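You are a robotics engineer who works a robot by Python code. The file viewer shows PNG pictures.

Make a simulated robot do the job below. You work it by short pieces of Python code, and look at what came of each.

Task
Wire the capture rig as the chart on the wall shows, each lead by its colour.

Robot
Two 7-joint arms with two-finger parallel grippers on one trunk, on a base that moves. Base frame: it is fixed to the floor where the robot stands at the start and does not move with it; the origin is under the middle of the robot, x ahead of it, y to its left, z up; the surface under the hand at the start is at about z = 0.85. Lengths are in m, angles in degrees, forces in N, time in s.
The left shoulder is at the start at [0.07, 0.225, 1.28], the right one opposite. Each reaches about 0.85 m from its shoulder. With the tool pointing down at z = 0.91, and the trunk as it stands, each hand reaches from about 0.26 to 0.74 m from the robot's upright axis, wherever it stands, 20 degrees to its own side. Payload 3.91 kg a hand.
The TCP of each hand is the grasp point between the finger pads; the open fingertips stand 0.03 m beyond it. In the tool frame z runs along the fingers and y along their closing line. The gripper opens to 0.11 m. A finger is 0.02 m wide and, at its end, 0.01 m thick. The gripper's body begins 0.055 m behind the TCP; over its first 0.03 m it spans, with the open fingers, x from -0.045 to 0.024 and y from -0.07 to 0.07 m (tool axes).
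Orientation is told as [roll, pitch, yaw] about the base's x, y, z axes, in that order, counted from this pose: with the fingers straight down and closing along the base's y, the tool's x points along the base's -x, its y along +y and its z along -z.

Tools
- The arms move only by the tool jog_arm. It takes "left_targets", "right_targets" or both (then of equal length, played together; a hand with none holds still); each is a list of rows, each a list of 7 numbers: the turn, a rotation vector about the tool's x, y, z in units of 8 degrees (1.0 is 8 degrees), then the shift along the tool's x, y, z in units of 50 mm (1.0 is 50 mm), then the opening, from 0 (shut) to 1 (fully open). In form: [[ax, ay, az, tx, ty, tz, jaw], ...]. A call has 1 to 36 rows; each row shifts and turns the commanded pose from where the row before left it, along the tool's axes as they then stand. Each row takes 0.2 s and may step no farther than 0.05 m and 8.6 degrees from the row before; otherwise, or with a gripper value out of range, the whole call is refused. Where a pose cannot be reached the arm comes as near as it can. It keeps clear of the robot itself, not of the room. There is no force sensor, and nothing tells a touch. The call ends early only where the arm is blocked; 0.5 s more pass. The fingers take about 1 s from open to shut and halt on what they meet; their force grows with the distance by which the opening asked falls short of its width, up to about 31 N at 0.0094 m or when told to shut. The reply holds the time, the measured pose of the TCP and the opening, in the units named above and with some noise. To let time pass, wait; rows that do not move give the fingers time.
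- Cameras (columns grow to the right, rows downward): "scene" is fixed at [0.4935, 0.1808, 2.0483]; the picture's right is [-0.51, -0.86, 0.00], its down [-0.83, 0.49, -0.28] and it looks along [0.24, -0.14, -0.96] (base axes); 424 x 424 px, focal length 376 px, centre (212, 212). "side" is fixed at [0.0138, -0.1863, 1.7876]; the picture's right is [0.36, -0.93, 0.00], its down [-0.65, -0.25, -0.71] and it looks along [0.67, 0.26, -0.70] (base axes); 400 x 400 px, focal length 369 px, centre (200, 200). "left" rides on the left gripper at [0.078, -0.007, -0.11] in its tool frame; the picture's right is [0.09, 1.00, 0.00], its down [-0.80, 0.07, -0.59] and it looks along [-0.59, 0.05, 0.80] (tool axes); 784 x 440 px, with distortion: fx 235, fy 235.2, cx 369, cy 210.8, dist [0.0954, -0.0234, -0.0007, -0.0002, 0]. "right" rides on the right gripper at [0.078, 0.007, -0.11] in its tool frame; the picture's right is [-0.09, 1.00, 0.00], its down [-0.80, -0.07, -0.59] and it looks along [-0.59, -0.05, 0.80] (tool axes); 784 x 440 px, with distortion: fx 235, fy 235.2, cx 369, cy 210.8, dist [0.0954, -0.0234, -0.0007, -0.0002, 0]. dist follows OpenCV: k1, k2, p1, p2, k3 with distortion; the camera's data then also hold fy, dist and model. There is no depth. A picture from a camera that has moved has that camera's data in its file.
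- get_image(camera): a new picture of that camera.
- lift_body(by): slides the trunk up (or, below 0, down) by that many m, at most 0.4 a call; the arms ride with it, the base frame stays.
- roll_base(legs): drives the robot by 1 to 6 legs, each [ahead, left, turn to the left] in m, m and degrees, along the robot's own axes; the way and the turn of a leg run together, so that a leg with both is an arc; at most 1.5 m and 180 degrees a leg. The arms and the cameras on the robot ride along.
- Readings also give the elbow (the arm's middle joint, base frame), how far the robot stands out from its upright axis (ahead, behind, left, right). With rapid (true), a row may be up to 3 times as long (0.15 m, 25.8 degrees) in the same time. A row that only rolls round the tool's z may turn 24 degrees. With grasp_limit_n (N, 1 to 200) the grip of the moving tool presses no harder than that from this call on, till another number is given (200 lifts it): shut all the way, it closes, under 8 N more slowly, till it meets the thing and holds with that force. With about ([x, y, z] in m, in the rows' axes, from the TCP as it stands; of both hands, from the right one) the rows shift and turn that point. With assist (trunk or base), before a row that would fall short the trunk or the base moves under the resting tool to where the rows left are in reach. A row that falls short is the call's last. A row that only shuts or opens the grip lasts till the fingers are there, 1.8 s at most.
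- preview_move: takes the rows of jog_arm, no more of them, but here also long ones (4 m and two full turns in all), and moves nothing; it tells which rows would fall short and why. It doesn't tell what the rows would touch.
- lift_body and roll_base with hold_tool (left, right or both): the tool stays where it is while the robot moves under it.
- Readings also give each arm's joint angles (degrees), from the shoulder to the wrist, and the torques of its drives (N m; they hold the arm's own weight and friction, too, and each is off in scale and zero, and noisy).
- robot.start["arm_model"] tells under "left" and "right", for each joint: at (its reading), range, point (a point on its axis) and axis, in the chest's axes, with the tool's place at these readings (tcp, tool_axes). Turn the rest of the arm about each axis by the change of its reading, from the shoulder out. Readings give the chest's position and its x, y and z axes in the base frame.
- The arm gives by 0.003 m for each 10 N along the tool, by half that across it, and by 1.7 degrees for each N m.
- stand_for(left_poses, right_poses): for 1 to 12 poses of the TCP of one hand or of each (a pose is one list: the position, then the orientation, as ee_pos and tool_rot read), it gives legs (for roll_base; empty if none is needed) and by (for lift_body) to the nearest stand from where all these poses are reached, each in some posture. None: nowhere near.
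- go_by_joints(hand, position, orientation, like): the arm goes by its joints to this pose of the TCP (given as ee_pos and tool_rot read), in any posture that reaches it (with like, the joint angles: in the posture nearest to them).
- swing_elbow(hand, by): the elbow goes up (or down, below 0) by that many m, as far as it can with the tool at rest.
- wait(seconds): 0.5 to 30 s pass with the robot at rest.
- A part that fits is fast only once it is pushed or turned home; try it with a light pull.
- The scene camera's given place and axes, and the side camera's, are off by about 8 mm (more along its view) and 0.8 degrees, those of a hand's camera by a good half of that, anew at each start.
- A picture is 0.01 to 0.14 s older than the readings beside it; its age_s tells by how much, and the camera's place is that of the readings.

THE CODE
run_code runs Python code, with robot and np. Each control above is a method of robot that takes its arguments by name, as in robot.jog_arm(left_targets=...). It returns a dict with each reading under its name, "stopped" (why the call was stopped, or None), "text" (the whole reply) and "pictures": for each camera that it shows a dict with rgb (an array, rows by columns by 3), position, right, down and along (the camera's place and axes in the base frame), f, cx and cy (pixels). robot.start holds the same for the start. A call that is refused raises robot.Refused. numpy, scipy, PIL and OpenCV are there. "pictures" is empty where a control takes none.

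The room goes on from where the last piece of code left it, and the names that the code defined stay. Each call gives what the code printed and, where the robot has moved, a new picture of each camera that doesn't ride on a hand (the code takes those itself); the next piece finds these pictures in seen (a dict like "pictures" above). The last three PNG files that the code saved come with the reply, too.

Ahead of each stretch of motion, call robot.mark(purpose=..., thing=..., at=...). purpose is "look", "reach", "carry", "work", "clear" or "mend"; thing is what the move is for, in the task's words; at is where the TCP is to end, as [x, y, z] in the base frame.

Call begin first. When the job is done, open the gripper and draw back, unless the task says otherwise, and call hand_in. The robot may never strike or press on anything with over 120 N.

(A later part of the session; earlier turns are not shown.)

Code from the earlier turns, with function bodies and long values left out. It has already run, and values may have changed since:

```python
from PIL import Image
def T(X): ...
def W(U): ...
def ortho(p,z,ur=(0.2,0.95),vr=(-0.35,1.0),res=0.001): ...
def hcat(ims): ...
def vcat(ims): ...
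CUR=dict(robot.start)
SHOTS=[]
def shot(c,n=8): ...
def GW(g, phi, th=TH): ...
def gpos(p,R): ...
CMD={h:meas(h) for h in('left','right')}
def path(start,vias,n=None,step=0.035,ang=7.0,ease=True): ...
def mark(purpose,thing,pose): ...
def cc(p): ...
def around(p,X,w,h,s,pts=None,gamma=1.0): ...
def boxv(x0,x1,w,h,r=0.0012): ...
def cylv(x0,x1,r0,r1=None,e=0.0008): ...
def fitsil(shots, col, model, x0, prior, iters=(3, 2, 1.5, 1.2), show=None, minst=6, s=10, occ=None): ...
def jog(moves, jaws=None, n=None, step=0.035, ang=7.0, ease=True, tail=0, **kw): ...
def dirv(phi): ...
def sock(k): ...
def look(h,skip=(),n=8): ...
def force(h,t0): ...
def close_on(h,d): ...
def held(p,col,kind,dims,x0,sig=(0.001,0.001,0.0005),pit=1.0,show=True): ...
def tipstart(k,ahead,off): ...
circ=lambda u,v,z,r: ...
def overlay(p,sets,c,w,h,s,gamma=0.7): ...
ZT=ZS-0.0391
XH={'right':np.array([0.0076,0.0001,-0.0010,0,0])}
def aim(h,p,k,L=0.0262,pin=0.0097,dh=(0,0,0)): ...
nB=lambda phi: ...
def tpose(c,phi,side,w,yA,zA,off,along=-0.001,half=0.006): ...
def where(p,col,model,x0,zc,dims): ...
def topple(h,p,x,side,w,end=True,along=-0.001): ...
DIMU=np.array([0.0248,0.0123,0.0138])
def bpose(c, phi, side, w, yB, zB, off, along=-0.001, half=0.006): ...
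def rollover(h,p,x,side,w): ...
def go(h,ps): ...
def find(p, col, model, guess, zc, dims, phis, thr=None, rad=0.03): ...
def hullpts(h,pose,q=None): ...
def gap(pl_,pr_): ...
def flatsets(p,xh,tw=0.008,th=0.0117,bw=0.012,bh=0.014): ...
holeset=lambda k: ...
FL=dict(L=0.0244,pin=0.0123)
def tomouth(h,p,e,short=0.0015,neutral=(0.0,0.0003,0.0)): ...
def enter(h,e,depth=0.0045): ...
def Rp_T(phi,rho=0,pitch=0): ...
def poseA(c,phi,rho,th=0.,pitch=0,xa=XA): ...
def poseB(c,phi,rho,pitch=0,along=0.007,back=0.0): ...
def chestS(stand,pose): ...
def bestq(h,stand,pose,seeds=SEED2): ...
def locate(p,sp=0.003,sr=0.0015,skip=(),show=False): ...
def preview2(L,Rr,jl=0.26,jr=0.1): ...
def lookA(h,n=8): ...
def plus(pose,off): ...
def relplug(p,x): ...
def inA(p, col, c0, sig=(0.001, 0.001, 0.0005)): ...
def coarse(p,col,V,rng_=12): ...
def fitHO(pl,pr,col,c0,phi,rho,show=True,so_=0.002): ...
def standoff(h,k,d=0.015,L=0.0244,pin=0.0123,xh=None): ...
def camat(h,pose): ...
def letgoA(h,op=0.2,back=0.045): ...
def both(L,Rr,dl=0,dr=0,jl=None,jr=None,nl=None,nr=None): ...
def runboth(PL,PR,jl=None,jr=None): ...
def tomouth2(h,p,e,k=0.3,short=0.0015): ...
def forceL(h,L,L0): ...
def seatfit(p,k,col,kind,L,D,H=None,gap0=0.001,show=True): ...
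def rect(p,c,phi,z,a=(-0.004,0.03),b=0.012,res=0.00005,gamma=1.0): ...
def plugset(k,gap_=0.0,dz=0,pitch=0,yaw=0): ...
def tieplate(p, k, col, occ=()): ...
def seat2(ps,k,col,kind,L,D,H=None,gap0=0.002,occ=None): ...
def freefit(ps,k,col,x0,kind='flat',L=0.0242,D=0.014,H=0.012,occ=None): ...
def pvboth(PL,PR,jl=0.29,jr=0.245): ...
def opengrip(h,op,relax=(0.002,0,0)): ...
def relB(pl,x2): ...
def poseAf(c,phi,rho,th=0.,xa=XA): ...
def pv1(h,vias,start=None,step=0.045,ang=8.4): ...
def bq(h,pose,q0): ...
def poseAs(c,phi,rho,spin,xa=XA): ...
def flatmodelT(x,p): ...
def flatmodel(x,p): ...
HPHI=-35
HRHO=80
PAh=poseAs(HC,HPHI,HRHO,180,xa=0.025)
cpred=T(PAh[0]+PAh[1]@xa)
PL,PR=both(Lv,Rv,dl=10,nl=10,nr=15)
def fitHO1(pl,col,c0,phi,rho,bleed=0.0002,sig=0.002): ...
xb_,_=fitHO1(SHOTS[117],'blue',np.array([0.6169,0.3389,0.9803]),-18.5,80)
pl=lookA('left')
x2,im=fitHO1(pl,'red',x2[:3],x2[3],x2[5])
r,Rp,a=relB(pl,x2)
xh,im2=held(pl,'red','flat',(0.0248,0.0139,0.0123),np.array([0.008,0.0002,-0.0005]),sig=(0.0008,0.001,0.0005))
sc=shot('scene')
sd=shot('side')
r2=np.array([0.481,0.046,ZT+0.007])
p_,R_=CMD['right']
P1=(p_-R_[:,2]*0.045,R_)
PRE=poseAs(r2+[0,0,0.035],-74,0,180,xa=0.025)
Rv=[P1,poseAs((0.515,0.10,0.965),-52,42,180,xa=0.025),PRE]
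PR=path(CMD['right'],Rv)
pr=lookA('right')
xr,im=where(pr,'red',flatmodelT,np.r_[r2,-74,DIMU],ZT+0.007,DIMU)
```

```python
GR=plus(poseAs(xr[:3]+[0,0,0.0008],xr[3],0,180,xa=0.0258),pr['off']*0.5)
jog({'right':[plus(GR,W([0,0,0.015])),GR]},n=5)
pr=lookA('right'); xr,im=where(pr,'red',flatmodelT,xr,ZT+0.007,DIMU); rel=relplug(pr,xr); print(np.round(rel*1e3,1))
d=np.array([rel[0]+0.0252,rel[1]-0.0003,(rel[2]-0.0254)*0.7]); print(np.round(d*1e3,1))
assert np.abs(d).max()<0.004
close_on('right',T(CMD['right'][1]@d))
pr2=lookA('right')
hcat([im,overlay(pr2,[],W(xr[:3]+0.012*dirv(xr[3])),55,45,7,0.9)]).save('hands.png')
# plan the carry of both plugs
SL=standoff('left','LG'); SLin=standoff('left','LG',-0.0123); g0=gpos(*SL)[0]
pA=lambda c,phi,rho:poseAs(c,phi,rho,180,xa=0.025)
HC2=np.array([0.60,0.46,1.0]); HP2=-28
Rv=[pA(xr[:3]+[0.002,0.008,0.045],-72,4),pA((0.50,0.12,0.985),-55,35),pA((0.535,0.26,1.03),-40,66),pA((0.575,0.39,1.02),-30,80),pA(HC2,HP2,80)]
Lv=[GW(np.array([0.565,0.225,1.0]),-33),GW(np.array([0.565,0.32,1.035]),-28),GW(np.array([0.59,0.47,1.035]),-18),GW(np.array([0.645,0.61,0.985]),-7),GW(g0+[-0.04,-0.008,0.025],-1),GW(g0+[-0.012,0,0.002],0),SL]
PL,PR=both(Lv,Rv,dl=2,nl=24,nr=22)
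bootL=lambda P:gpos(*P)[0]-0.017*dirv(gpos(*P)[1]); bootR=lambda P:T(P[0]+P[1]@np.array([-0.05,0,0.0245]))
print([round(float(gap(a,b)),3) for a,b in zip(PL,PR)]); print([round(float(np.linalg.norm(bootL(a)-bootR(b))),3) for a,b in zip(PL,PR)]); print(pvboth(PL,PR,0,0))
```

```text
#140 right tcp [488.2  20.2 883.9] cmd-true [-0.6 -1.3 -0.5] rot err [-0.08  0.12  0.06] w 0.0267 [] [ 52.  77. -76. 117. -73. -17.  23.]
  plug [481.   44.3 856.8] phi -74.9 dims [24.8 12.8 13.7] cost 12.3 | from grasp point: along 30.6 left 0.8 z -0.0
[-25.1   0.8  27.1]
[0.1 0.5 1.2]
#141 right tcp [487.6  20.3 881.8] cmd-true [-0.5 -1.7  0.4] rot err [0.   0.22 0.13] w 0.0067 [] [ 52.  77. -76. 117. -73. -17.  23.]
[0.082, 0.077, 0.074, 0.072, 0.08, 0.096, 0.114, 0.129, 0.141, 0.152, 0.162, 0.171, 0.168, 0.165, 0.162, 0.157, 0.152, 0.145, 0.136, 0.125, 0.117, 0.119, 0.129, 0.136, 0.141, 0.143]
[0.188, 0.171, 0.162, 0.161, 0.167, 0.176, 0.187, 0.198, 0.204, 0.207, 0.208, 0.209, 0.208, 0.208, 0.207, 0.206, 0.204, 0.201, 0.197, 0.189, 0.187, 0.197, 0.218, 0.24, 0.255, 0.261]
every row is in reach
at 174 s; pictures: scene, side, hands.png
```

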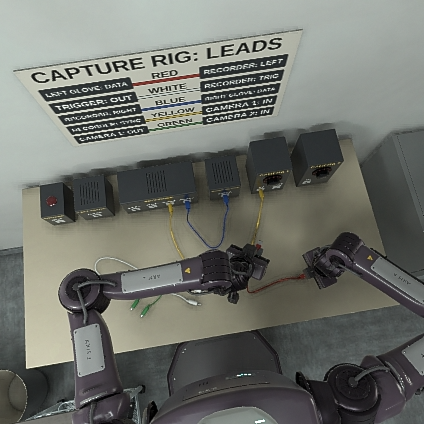

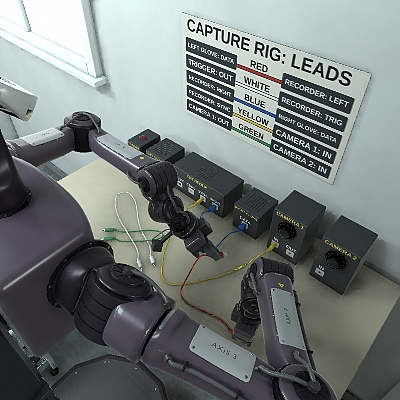

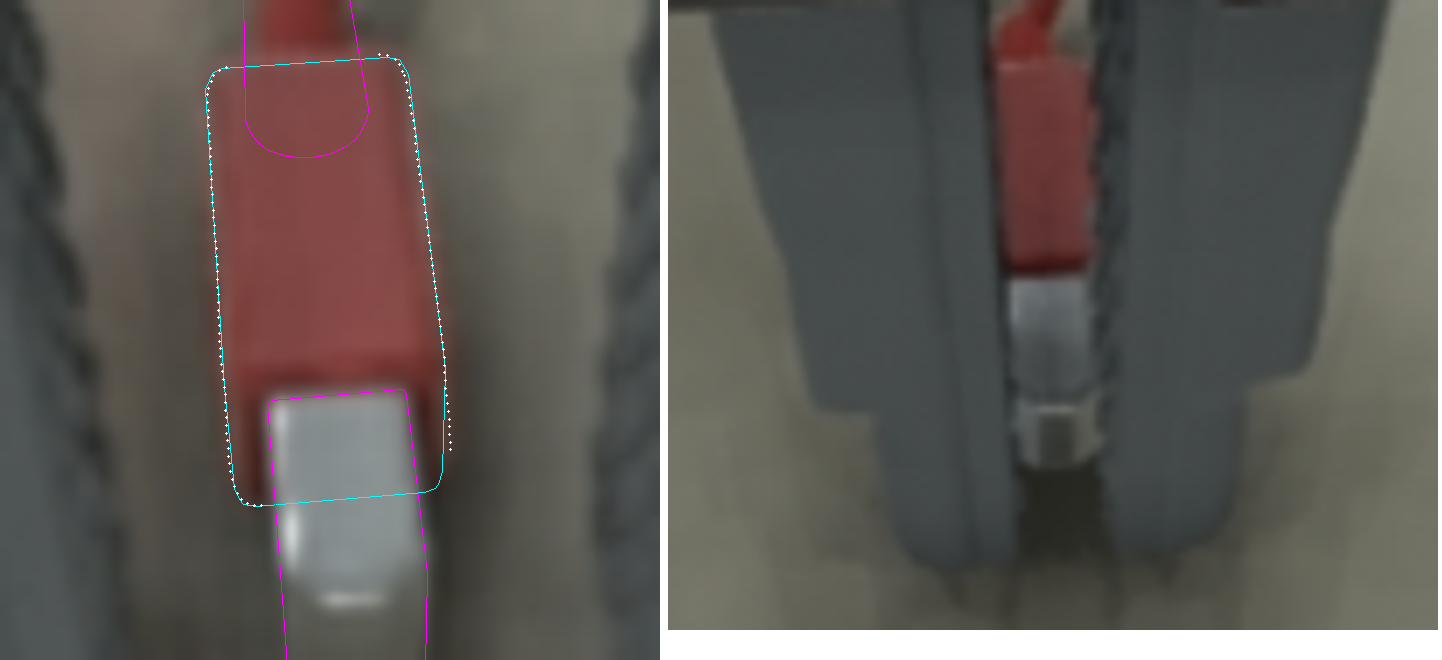

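```python
HC2=np.array([0.62,0.485,1.0]); HP2=-28
Rv=[pA(xr[:3]+[0.002,0.008,0.045],-72,4),pA((0.50,0.12,0.985),-55,35),pA((0.535,0.26,1.03),-40,66),pA((0.58,0.40,1.02),-30,80),pA(HC2,HP2,80)]
PL,PR=both(Lv,Rv,dl=2,nl=24,nr=24)
print(min(round(float(gap(a,b)),3) for a,b in zip(PL,PR)),[round(float(np.linalg.norm(bootL(a)-bootR(b))),3) for a,b in zip(PL,PR)])
mark('carry','red lead to LEFT GLOVE: DATA',SL)
runboth(PL,PR,0.0,0.0)
pl=look('left'); pr=shot('right'); print(CUR['right_grip_width'])
xh,im=held(pl,'red','flat',(0.0248,0.0139,0.0123),XH['left'][:3],sig=(0.0005,0.001,0.0005))
e=aim('left',pl,'LG',**FL)
S=[*flatsets(pl,XH['left'],0.0117,0.008,0.014,0.012),holeset('LG')]
c=W(sock('LG')-[0.02,0,0])
hcat([im,overlay(pl,S,c,35,40,8),overlay(pr,S,c,25,40,8)]).save('hands.png')
```

```text
0.073 [0.189, 0.172, 0.163, 0.163, 0.169, 0.179, 0.192, 0.203, 0.211, 0.217, 0.22, 0.222, 0.223, 0.223, 0.224, 0.225, 0.225, 0.223, 0.219, 0.214, 0.207, 0.201, 0.201, 0.211, 0.227, 0.233]
#142 left true g [728.82 664.4  890.14] phi -0.03 th 34.97 roll -0.02 | cam-true [2.82 1.73 0.33] | cmd-true [ 1.12 -0.22 -0.88] | w 0.0139 ['TRIGGER', 'LEFT', 'TRIG']
0.0067
 held [ 8.52  0.05 -0.56  0.47  0.75 13.41] 7.52 54
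   tip->hole [16.11 -0.28 -0.98]  front->plate 28.41
at 180 s; pictures: scene, side, hands.png
```

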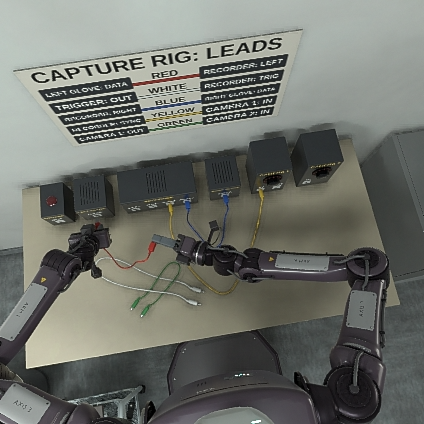

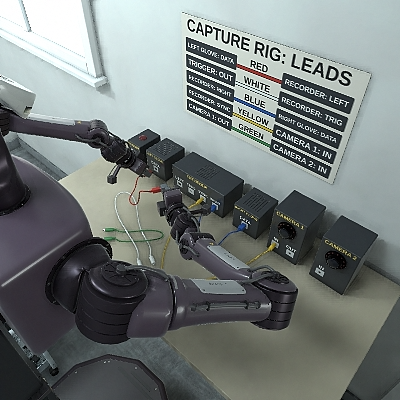

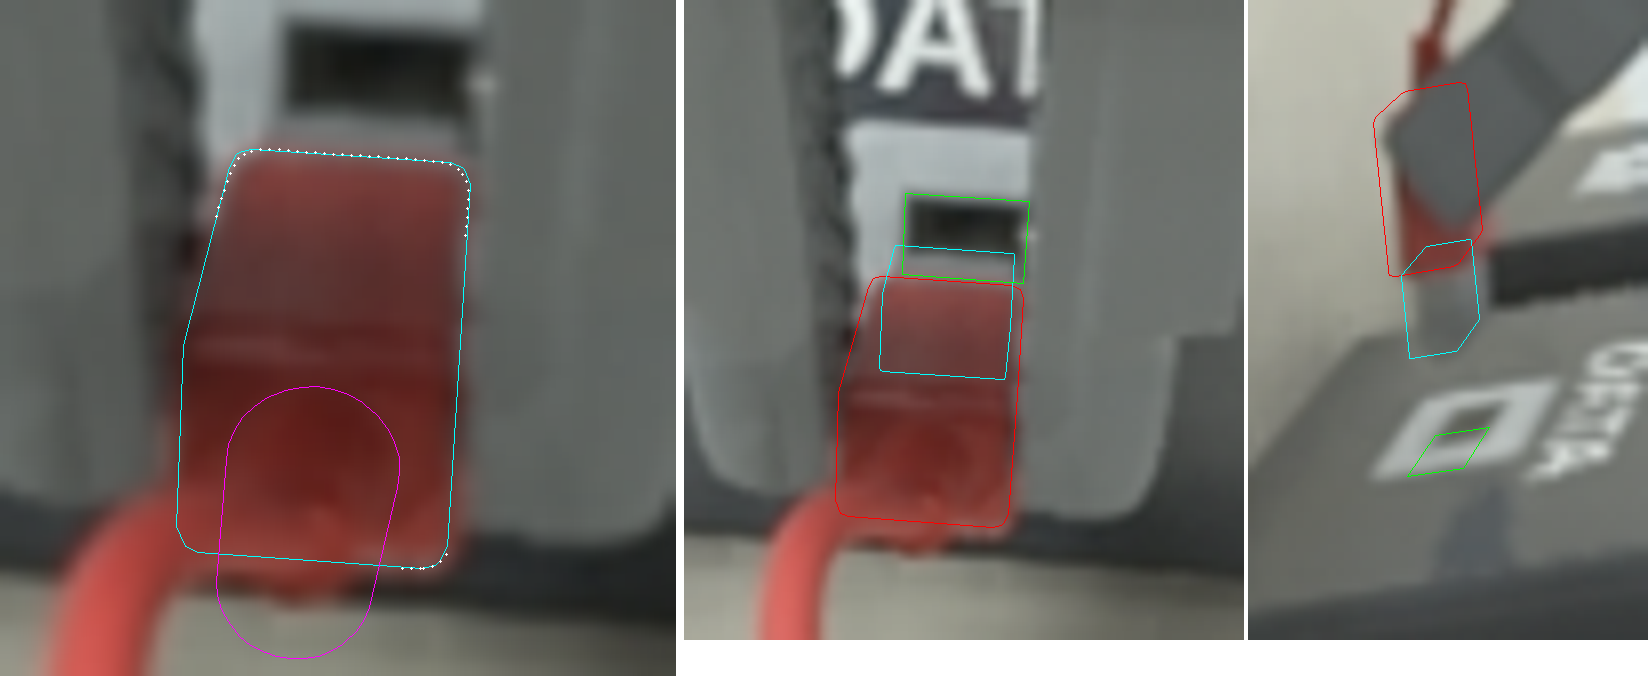

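```python
XH['left']=np.array([0.0085,0.0001,-0.0005,0.4,0.6])
e=aim('left',pl,'LG',dh=(0,0,0.0006),**FL)
mark('carry','red plug to LEFT GLOVE: DATA',SLin)
tomouth2('left',pl,e,k=0.5,short=0.0032)
T0=np.array(CUR['left_joint torques'])
pl=look('left'); pr=shot('right')
e=aim('left',pl,'LG',dh=(0,0,0.0006),**FL)
S=[*flatsets(pl,XH['left'],0.0117,0.008,0.014,0.012),holeset('LG')]
c=W(sock('LG')-[0.01,0,0])
hcat([overlay(pl,S,c,30,30,10),overlay(pl,[],c,30,30,10),overlay(pr,[],c,20,20,15)]).save('hands.png')
```

```text
tip->hole [16.12 -0.27 -0.35]  front->plate 28.42
#144 left true g [740.32 663.31 889.62] phi -0.07 th 34.95 roll -0.05 | cam-true [ 1.57  2.95 -1.11] | cmd-true [ 1.98  0.7  -0.27] | w 0.0139 ['TRIGGER', 'LEFT', 'TRIG']
   tip->hole [4.62 0.84 0.18]  front->plate 16.92
at 182 s; pictures: scene, side, hands.png
```

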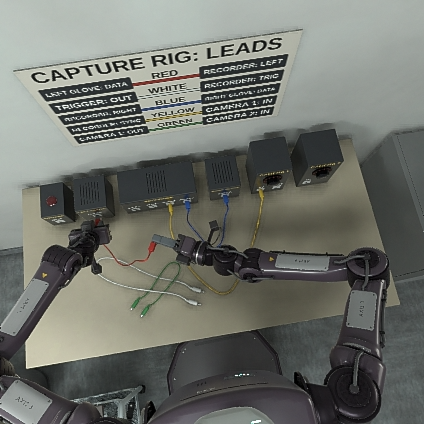

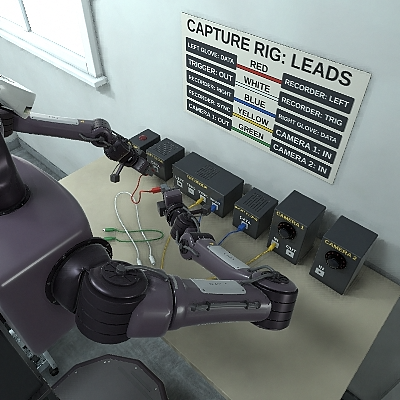

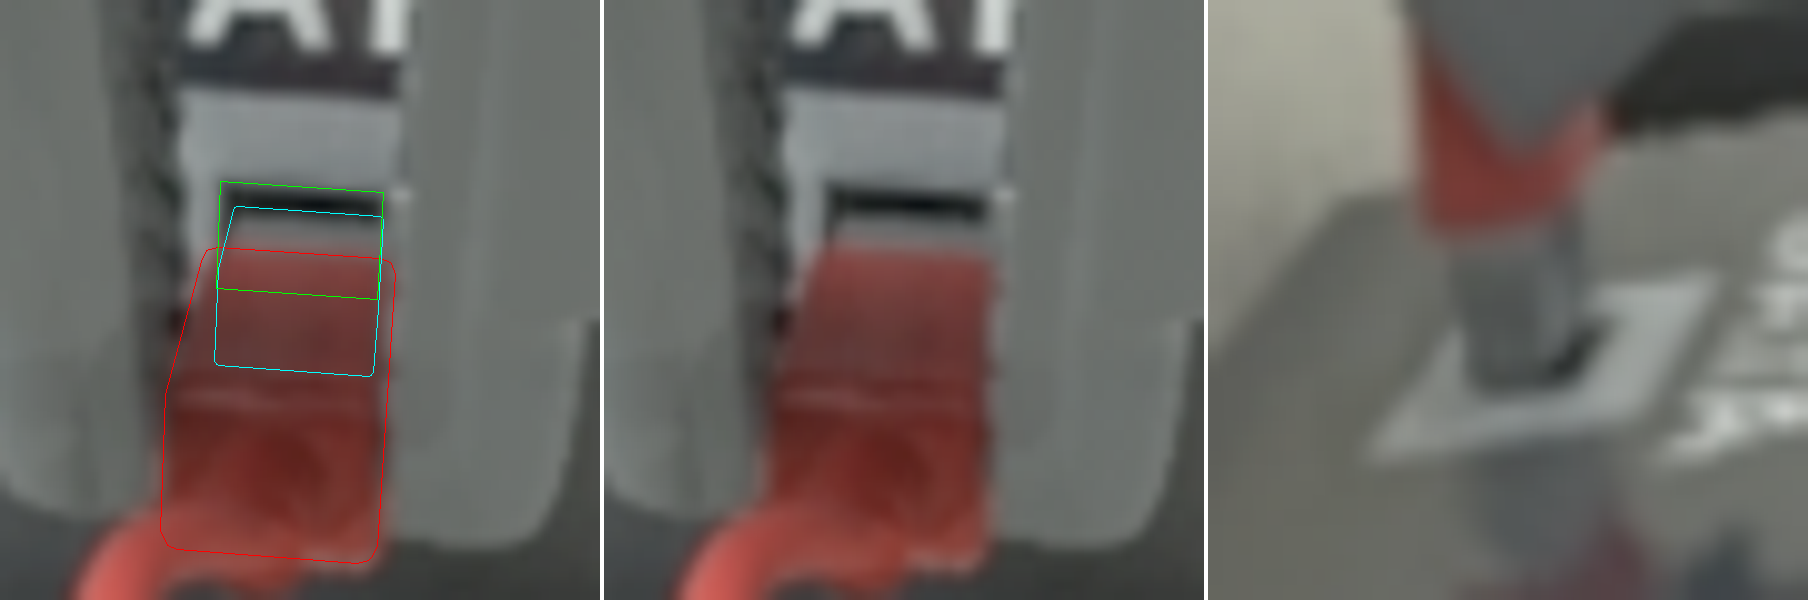

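```python
mark('work','red plug into LEFT GLOVE: DATA',SLin)
u0=pl['g'][0]
enter('left',np.array([0.002,0.0008,0.0002]),0.009)
pl=look('left'); print('force',np.round(force('left',T0),1)); e=aim('left',pl,'LG',**FL); pr1=shot('right')
if pl['g'][0]-u0>0.0055:
    g,phi,th,_=gpos(*CMD['left']); d=0.7545+0.0135-g[0]
    jog({'left':[GW(g+[d,0.0,0.0002],phi,th+1.1)]},n=5)
    pl=look('left'); print('force',np.round(force('left',T0),1))
    xh,im=held(pl,'red','flat',(0.0248,0.0139,0.0123),XH['left'][:3],sig=(0.001,0.001,0.0005)); e=aim('left',pl,'LG',**FL)
pr=shot('right')
S=[*flatsets(pl,XH['left'],0.0117,0.008,0.014,0.012),holeset('LG')]
hcat([overlay(pl,S,c,30,30,10),overlay(pr1,[],c,20,20,15),overlay(pr,[],c,20,20,15)]).save('hands.png')
```

```text
#146 left true g [748.32 664.59 890.99] phi -0.31 th 34.59 roll -0.10 | cam-true [2.71 1.81 0.06] | cmd-true [ 4.98  0.22 -1.43] | w 0.0139 ['TRIGGER', 'LEFT', 'TRIG']
force [ 7.   0.2 -0.9]
   tip->hole [-3.38 -0.31 -1.57]  front->plate 8.92
#148 left true g [753.78 664.7  890.64] phi -0.31 th 34.28 roll 0.04 | cam-true [ 2.32  2.28 -0.21] | cmd-true [14.22  0.12 -0.89] | w 0.0139 ['TRIGGER', 'LEFT', 'TRIG']
force [19.7  0.3 -3.3]
 held [ 8.79  0.23 -0.51  0.48  1.54 13.74] 3.81 57
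   tip->hole [-8.84 -0.41 -1.05]  front->plate 3.46
at 184 s; pictures: scene, side, hands.png
```

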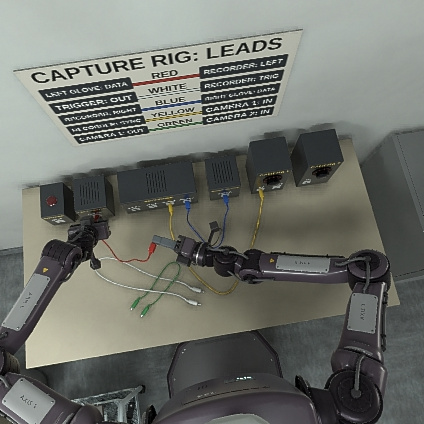

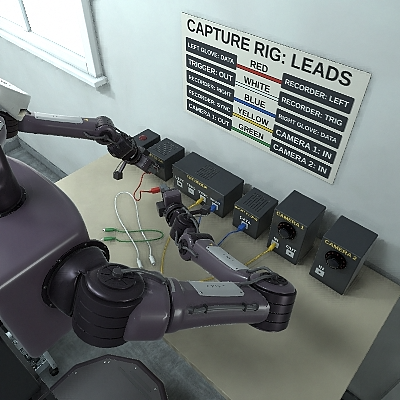

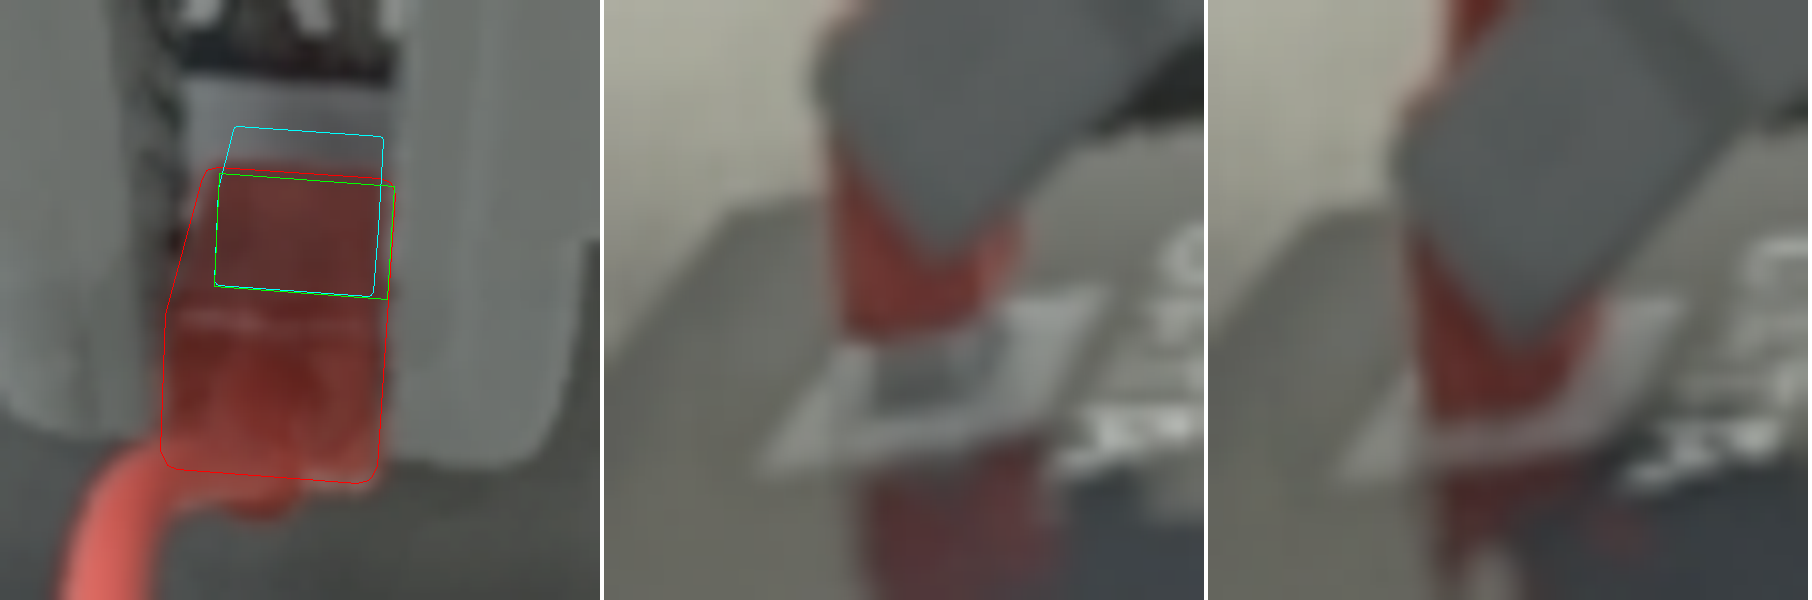

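```python
gt=pl['g'].copy(); mark('work','red plug: light pull',GW(gt,0))
jog({'left':[GW(gt+[-0.0022,0.0,-0.0005],0,34.5)]},n=5)
pl=look('left'); print('force',np.round(force('left',T0),1)); pr1=shot('right')
assert gt[0]-pl['g'][0]<0.0009
xa=np.array([-0.025,0.0,0.0245]); PAh=CMD['right']; cpred=T(PAh[0]+PAh[1]@xa); print(np.round(cpred*1e3,1))
offL=W([-0.0005,-0.0015,0.0005])
PBh=plus(poseB(cpred,HP2,80,along=0.0077,back=0.0025),offL)
p_,R_=CMD['left']
Lv=[(p_-R_[:,2]*0.03+W([-0.004,0,0]),R_),GW(np.array([0.665,0.63,0.99]),-10,35),plus(poseB(cpred+[0.01,0.03,0],HP2,83,back=0.055),offL),plus(poseB(cpred,HP2,80,along=0.0077,back=0.03),offL),PBh]
print([round(float(gap(a,PAh)),3) for a in path(CMD['left'],Lv)]); print(pv1('left',Lv))
hcat([overlay(pr,[],c,20,20,15),overlay(pr1,[],c,20,20,15)]).save('hands.png')
```

```text
#150 left true g [753.63 664.35 890.07] phi 0.06 th 34.83 roll 0.07 | cam-true [ 2.48  2.13 -1.02] | cmd-true [-2.05  0.35  0.07] | w 0.0139 ['TRIGGER', 'LEFT', 'TRIG']
force [-2.7 -1.2 -0.3]
[ 619.4  484.  1000.2]
[0.116, 0.114, 0.111, 0.101, 0.095, 0.098, 0.072, 0.057, 0.051, 0.031, 0.018, 0.01]
(8, 'every row is in reach')
at 185 s; pictures: scene, side, hands.png
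```

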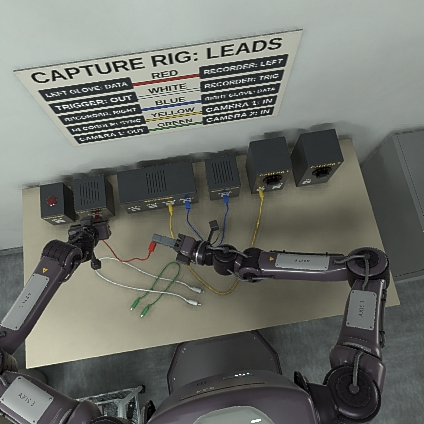

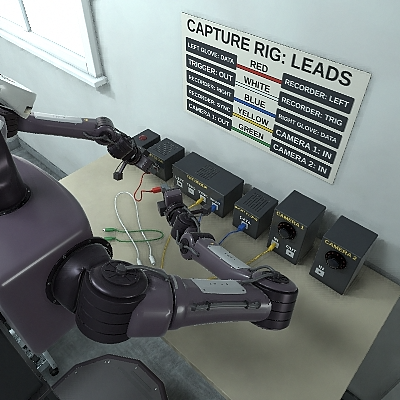

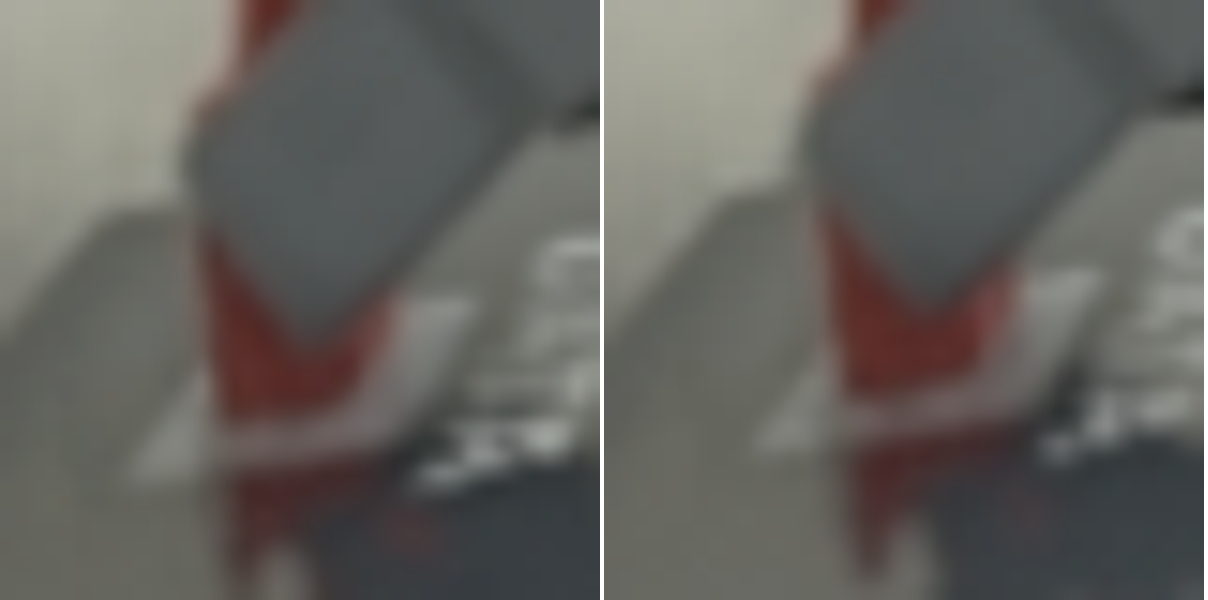

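```python
mark('clear','red plug in LEFT GLOVE: DATA',GW(np.array([0.72,0.66,0.93]),0))
p_,R_=opengrip('left',0.29,(0.002,0,0))
Lv[0]=(p_-R_[:,2]*0.03+W([-0.006,0,0]),R_)
mark('reach','second red plug (hand-over)',PBh)
jog({'left':Lv},n=15)
pl=lookA('left'); pr=shot('right')
x2,im=fitHO1(pl,'red',cpred,HP2,80); r,Rp,a=relB(pl,x2)
hcat([im,around(pl,x2[:3],70,60,5,None,0.8)]).save('hands.png')
```

```text
#152 left tcp [ 604.4  498.3 1027. ] cmd-true [-1.  -2.2  0.6] rot err [ 0.15  0.03 -0.18] w 0.0318 ['LEFT', 'TRIG'] [ 87.  67. -95. 125. -48. -13. 116.]
 plug [ 620.4  486.8 1000.6] phi -28.7 pitch -1.2 rho 80.0 bleed 0.25 shift [1.4 2.5 0. ] 5.5 129
plug from left grasp point [ 8.57  1.85 -1.22] yaw -0.5 pitch -1.3 roll -0.2 0.0318 0.0067
at 189 s; pictures: scene, side, hands.png
```

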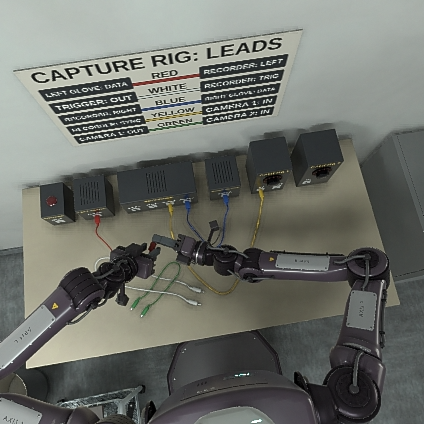

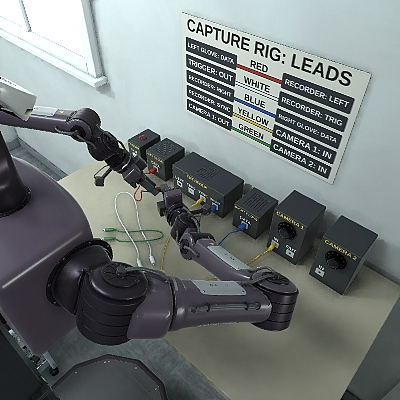

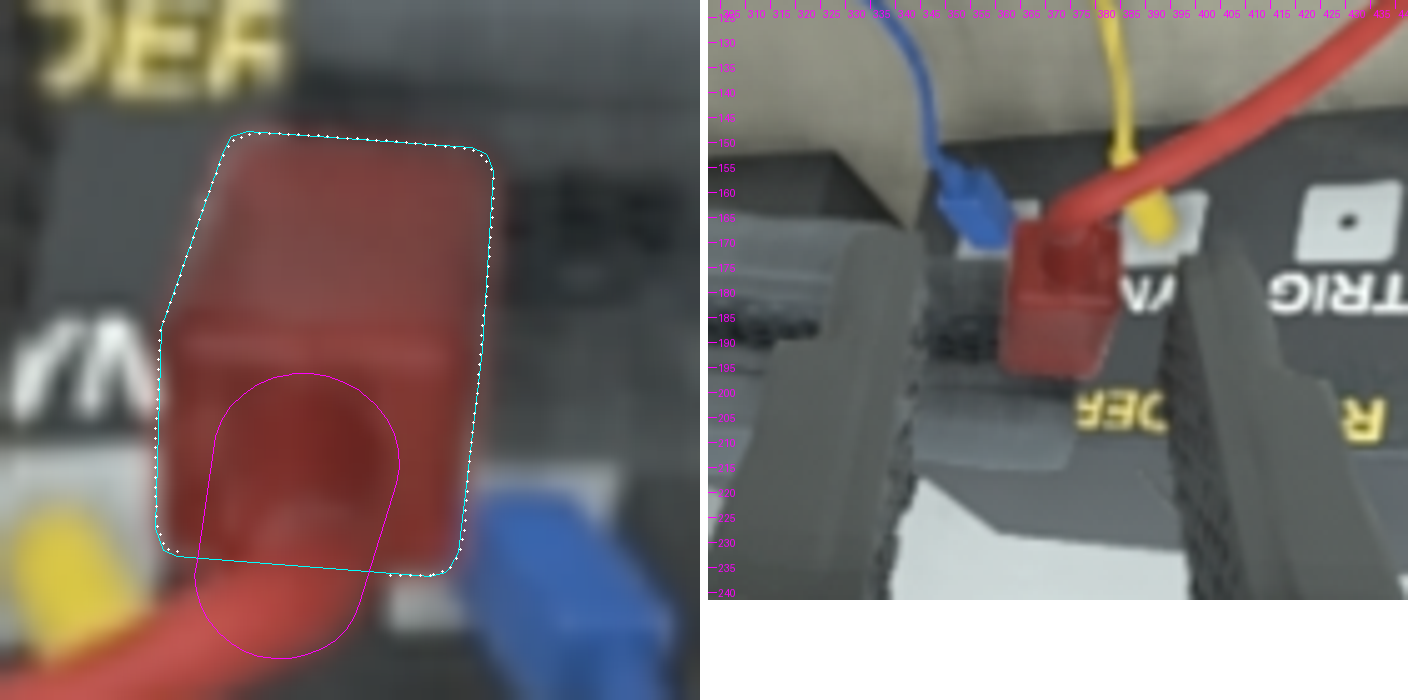

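```python
close_on('left',T(Rp@np.array([0.0002,0.0015,-0.0008])))
pl=lookA('left'); print(CUR['left_grip_width'])
xh,im2=held(pl,'red','flat',(0.0248,0.0139,0.0123),np.array([0.008,0.0002,-0.0005]),sig=(0.0008,0.001,0.0005))
assert 0.013<CUR['left_grip_width']<0.0148
XH['left']=np.array([xh[0],0.0002,xh[2],0.3,0.4])
P1=letgoA('right')
PA=pA((0.615,0.375,1.0),-28,80)
SL=standoff('left','LEFT'); SLin=standoff('left','LEFT',-0.0123); g0=gpos(*SL)[0]
PL,PR=both([GW(g0+[-0.055,-0.012,0.04],-8,35),GW(g0+[-0.015,0,0.002],0,34.6),SL],[P1,PA],dl=2,nl=11,nr=6)
print([round(float(gap(a,b)),3) for a,b in zip(PL,PR)])
mark('carry','red plug to RECORDER: LEFT',SL)
runboth(PL,PR)
pl=look('left'); pr=shot('right')
xh,im=held(pl,'red','flat',(0.0248,0.0139,0.0123),XH['left'][:3],sig=(0.0005,0.001,0.0005))
e=aim('left',pl,'LEFT',**FL)
S=[*flatsets(pl,XH['left'],0.0117,0.008,0.014,0.012),holeset('LEFT')]
c=W(sock('LEFT')-[0.02,0,0])
hcat([im,overlay(pl,S,c,35,40,8),overlay(pr,S,c,25,40,8)]).save('hands.png')
```

```text
#154 left tcp [ 604.2  500.4 1027.2] cmd-true [-0.  -3.2 -0.6] rot err [ 0.09  0.   -0.23] w 0.0138 ['LEFT', 'TRIG'] [ 87.  67. -95. 125. -48. -13. 115.]
0.0138
 held [ 8.1   0.   -1.05  0.26 -0.57 13.69] 6.98 59
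[0.007, 0.006, 0.029, 0.062, 0.083, 0.089, 0.086, 0.088, 0.092, 0.097, 0.099, 0.1, 0.101]
#155 left true g [729.76 538.09 891.79] phi -0.26 th 34.52 roll 0.17 | cam-true [1.51 2.07 0.13] | cmd-true [ 0.58  0.38 -1.75] | w 0.0138 ['TRIGGER', 'TRIG']
 held [ 8.15 -0.03 -1.24 -0.03  0.15 13.53] 10.37 58
   tip->hole [15.58  0.4  -1.7 ]  front->plate 27.88
at 195 s; pictures: scene, side, hands.png
```

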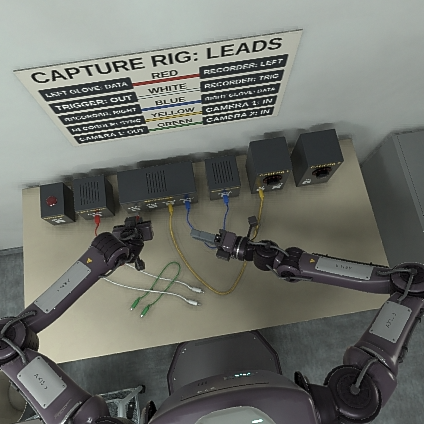

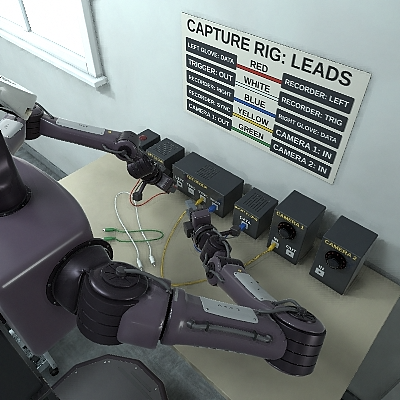

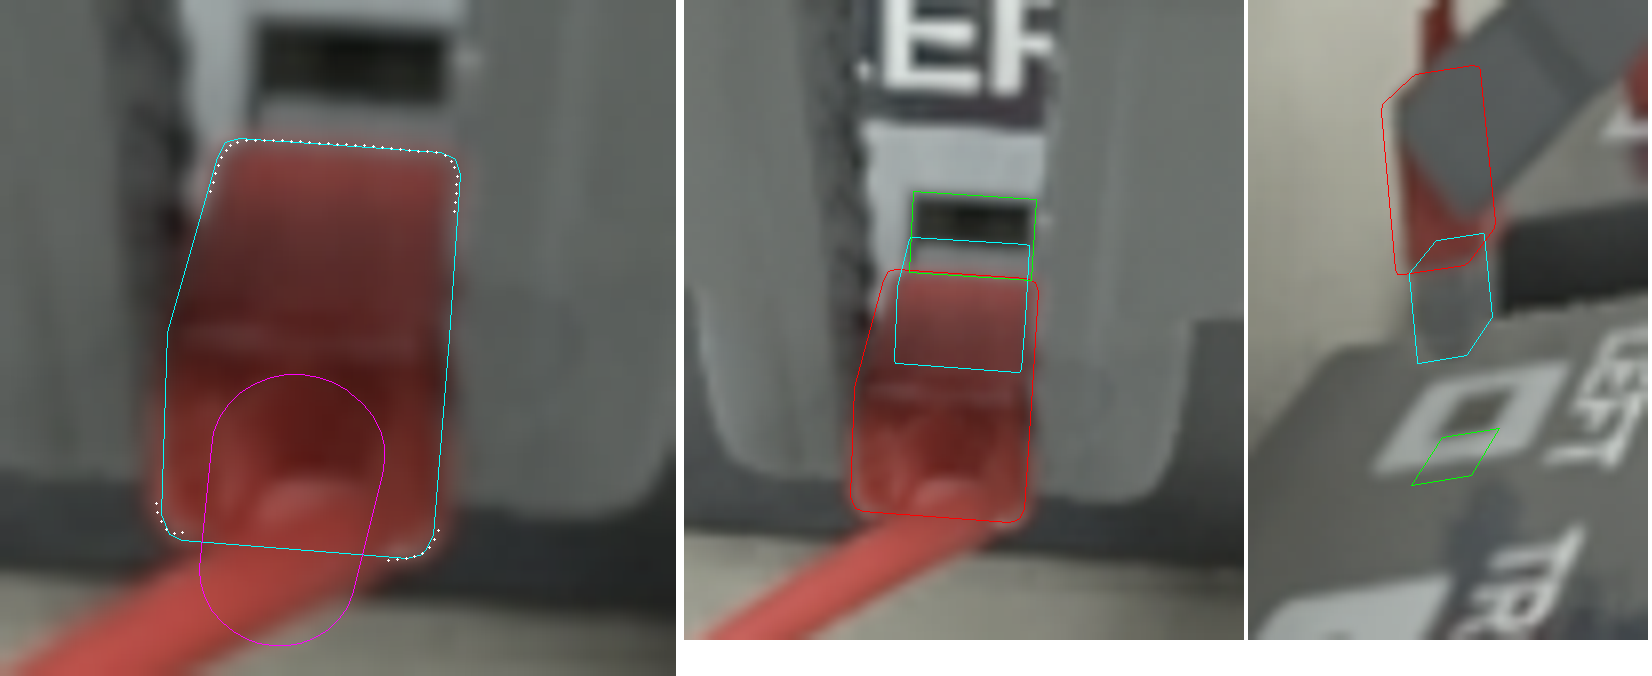

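```python
XH['left']=np.array([0.0081,0.0001,-0.0011,0.1,0.3])
e=aim('left',pl,'LEFT',dh=(0,0,0.0007),**FL)
mark('carry','red plug to RECORDER: LEFT',SLin)
tomouth2('left',pl,e,k=0.4,short=0.0052)
T0=np.array(CUR['left_joint torques'])
pl=look('left'); pr=shot('right')
e=aim('left',pl,'LEFT',dh=(0,0,0.0007),**FL)
S=[*flatsets(pl,XH['left'],0.0117,0.008,0.014,0.012),holeset('LEFT')]
c=W(sock('LEFT')-[0.01,0,0])
hcat([overlay(pl,S,c,30,30,10),overlay(pl,[],c,30,30,10),overlay(pr,[],c,20,20,15)]).save('hands.png')
```

```text
tip->hole [15.59  0.59 -0.91]  front->plate 27.89
#157 left true g [739.25 538.34 890.63] phi -0.23 th 34.38 roll 0.19 | cam-true [ 1.29  2.17 -0.24] | cmd-true [ 1.24  0.57 -0.8 ] | w 0.0138 ['TRIGGER', 'TRIG']
   tip->hole [6.09 0.32 0.32]  front->plate 18.39
at 196 s; pictures: scene, side, hands.png
```

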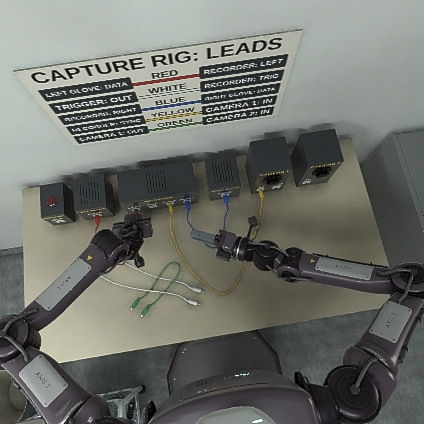

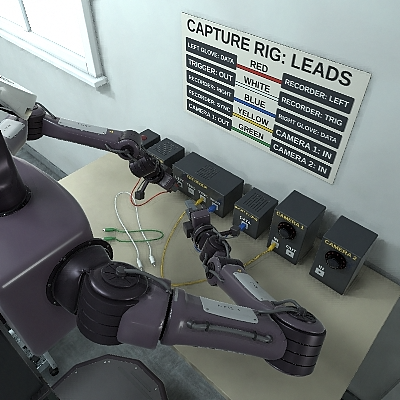

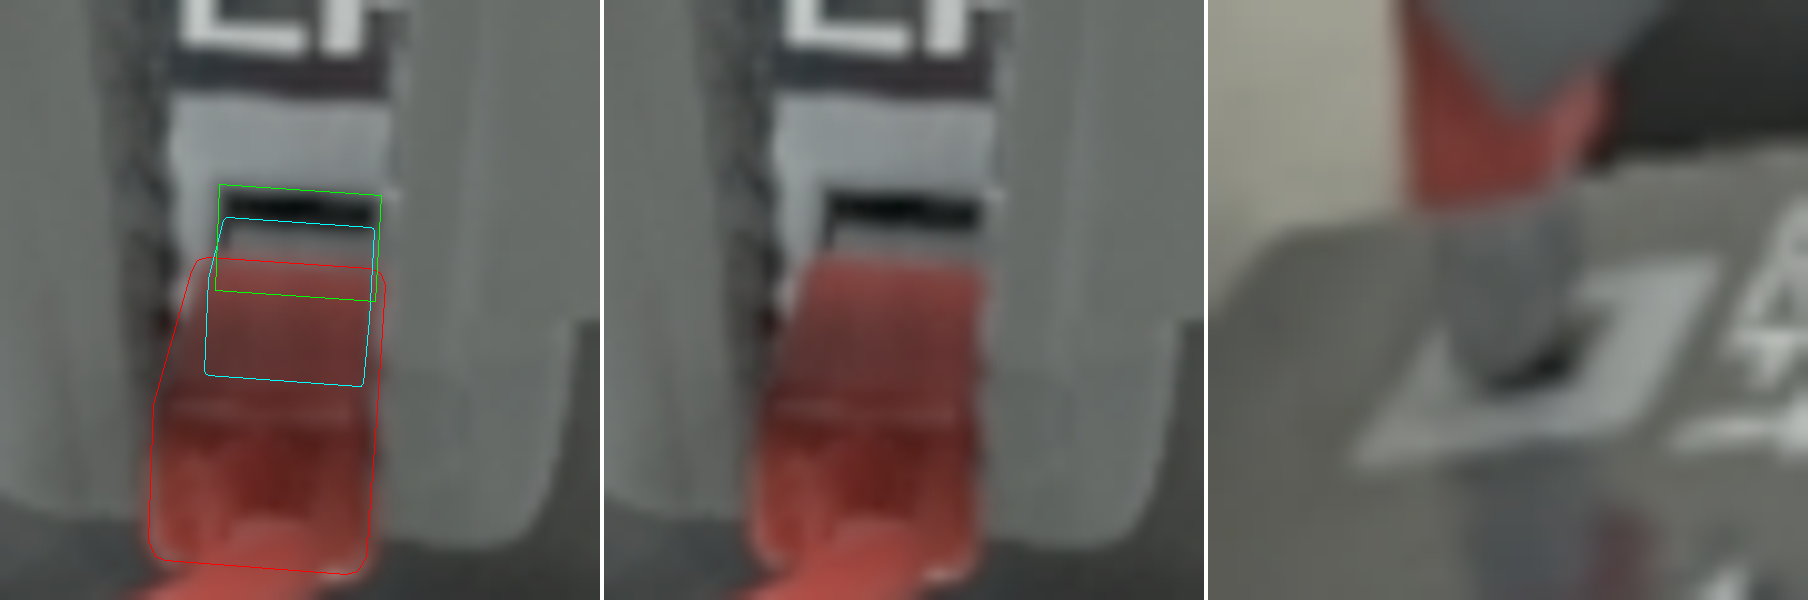

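```python
mark('work','red plug into RECORDER: LEFT',SLin)
u0=pl['g'][0]
enter('left',np.array([0.003,0.0002,0.0004]),0.009)
pl=look('left'); print('force',np.round(force('left',T0),1)); e=aim('left',pl,'LEFT',**FL); pr1=shot('right')
if pl['g'][0]-u0>0.0062:
    g,phi,th,_=gpos(*CMD['left']); d=0.7542+0.0138-g[0]
    jog({'left':[GW(g+[d,0.0,0.0002],phi,th+1.1)]},n=5)
    pl=look('left'); print('force',np.round(force('left',T0),1))
    xh,im=held(pl,'red','flat',(0.0248,0.0139,0.0123),XH['left'][:3],sig=(0.001,0.001,0.0005)); e=aim('left',pl,'LEFT',**FL)
pr=shot('right')
S=[*flatsets(pl,XH['left'],0.0117,0.008,0.014,0.012),holeset('LEFT')]
hcat([overlay(pl,S,c,30,30,10),overlay(pr1,[],c,20,20,15),overlay(pr,[],c,20,20,15)]).save('hands.png')
```

```text
#159 left true g [748.7  539.28 891.19] phi -0.32 th 34.39 roll 0.21 | cam-true [ 1.66  1.51 -0.17] | cmd-true [ 3.79 -0.17 -0.96] | w 0.0138 ['TRIGGER', 'TRIG']
force [ 5.3 -0.7 -2.1]
   tip->hole [-3.35 -0.57 -0.94]  front->plate 8.95
#161 left true g [752.83 539.17 891.45] phi -0.63 th 34.36 roll 0.10 | cam-true [2.48 0.98 1.49] | cmd-true [15.17 -0.06 -1.02] | w 0.0138 ['TRIGGER', 'TRIG']
force [20.6 -1.5 -2.4]
 held [ 8.39  0.12 -1.09  0.37  2.15 13.65] 6.66 60
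   tip->hole [-7.48 -0.28 -1.18]  front->plate 4.82
at 199 s; pictures: scene, side, hands.png
```

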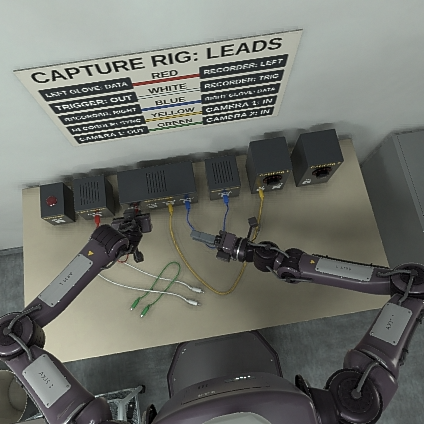

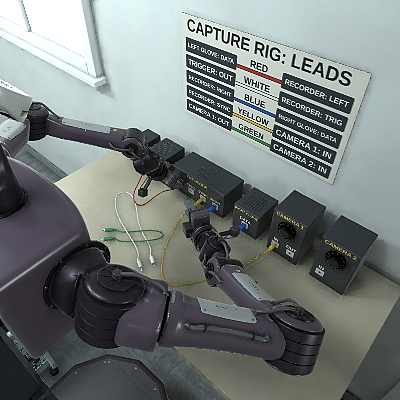

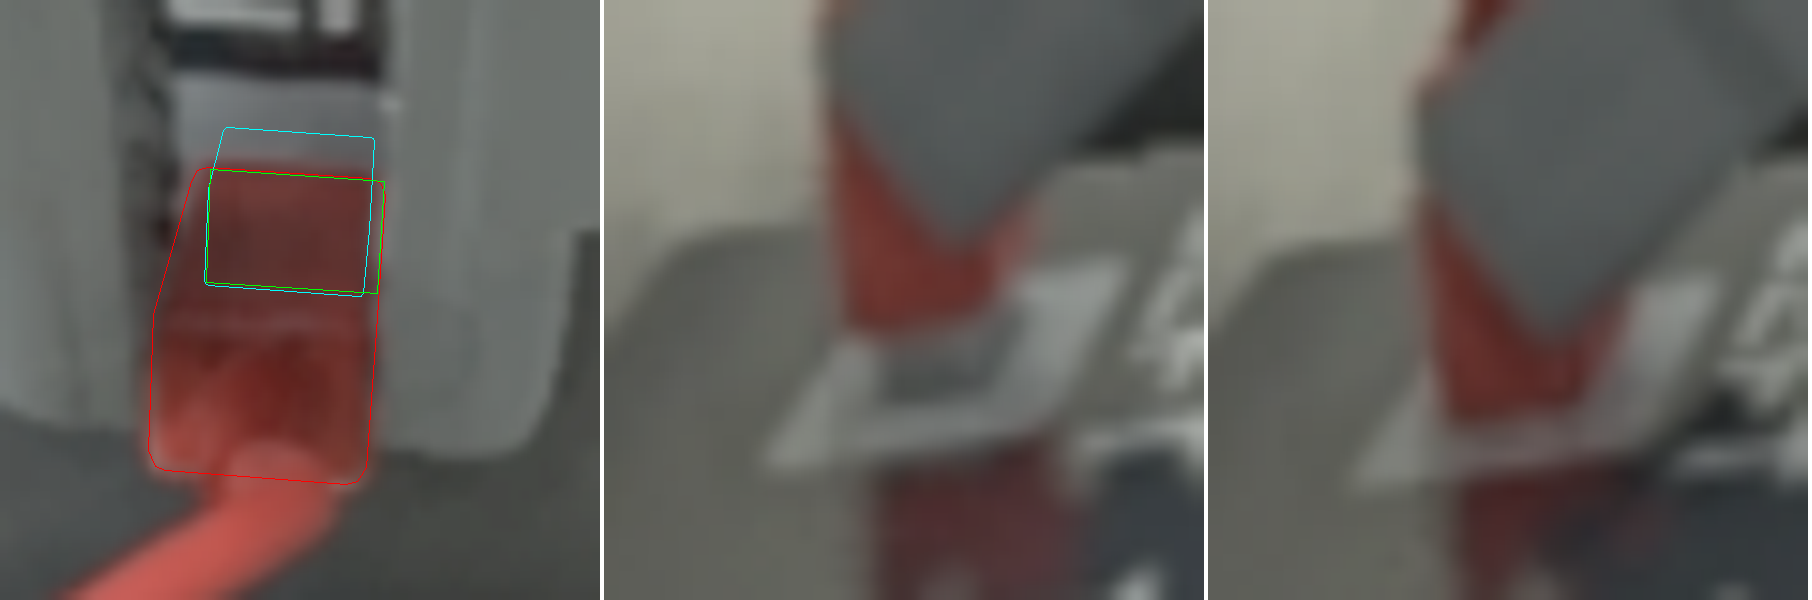

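```python
gt=pl['g'].copy(); mark('work','red plug: light pull',GW(gt,0))
jog({'left':[GW(gt+[-0.0022,0.0,-0.0005],0,34.5)]},n=5)
pl=look('left'); print('force',np.round(force('left',T0),1)); pr1=shot('right')
hcat([overlay(pr,[],c,20,20,12),overlay(pr1,[],c,20,20,12)]).save('hands.png')
sc=shot('scene'); sd=shot('side')
vcat([ortho(cc(sc),ZT+0.006,ur=(0.40,0.80),vr=(0.28,0.86),res=0.0006),ortho(cc(sd),ZT+0.006,ur=(0.40,0.80),vr=(0.28,0.86),res=0.0006)]).save('ortho.png')
```

```text
#163 left true g [753.12 538.85 890.98] phi -0.21 th 34.84 roll -0.08 | cam-true [1.67 1.2  0.37] | cmd-true [-2.49  0.32 -0.03] | w 0.0138 ['TRIGGER', 'TRIG']
force [-4.9  0.3  1.4]
at 200 s; pictures: scene, side, hands.png, ortho.png
```

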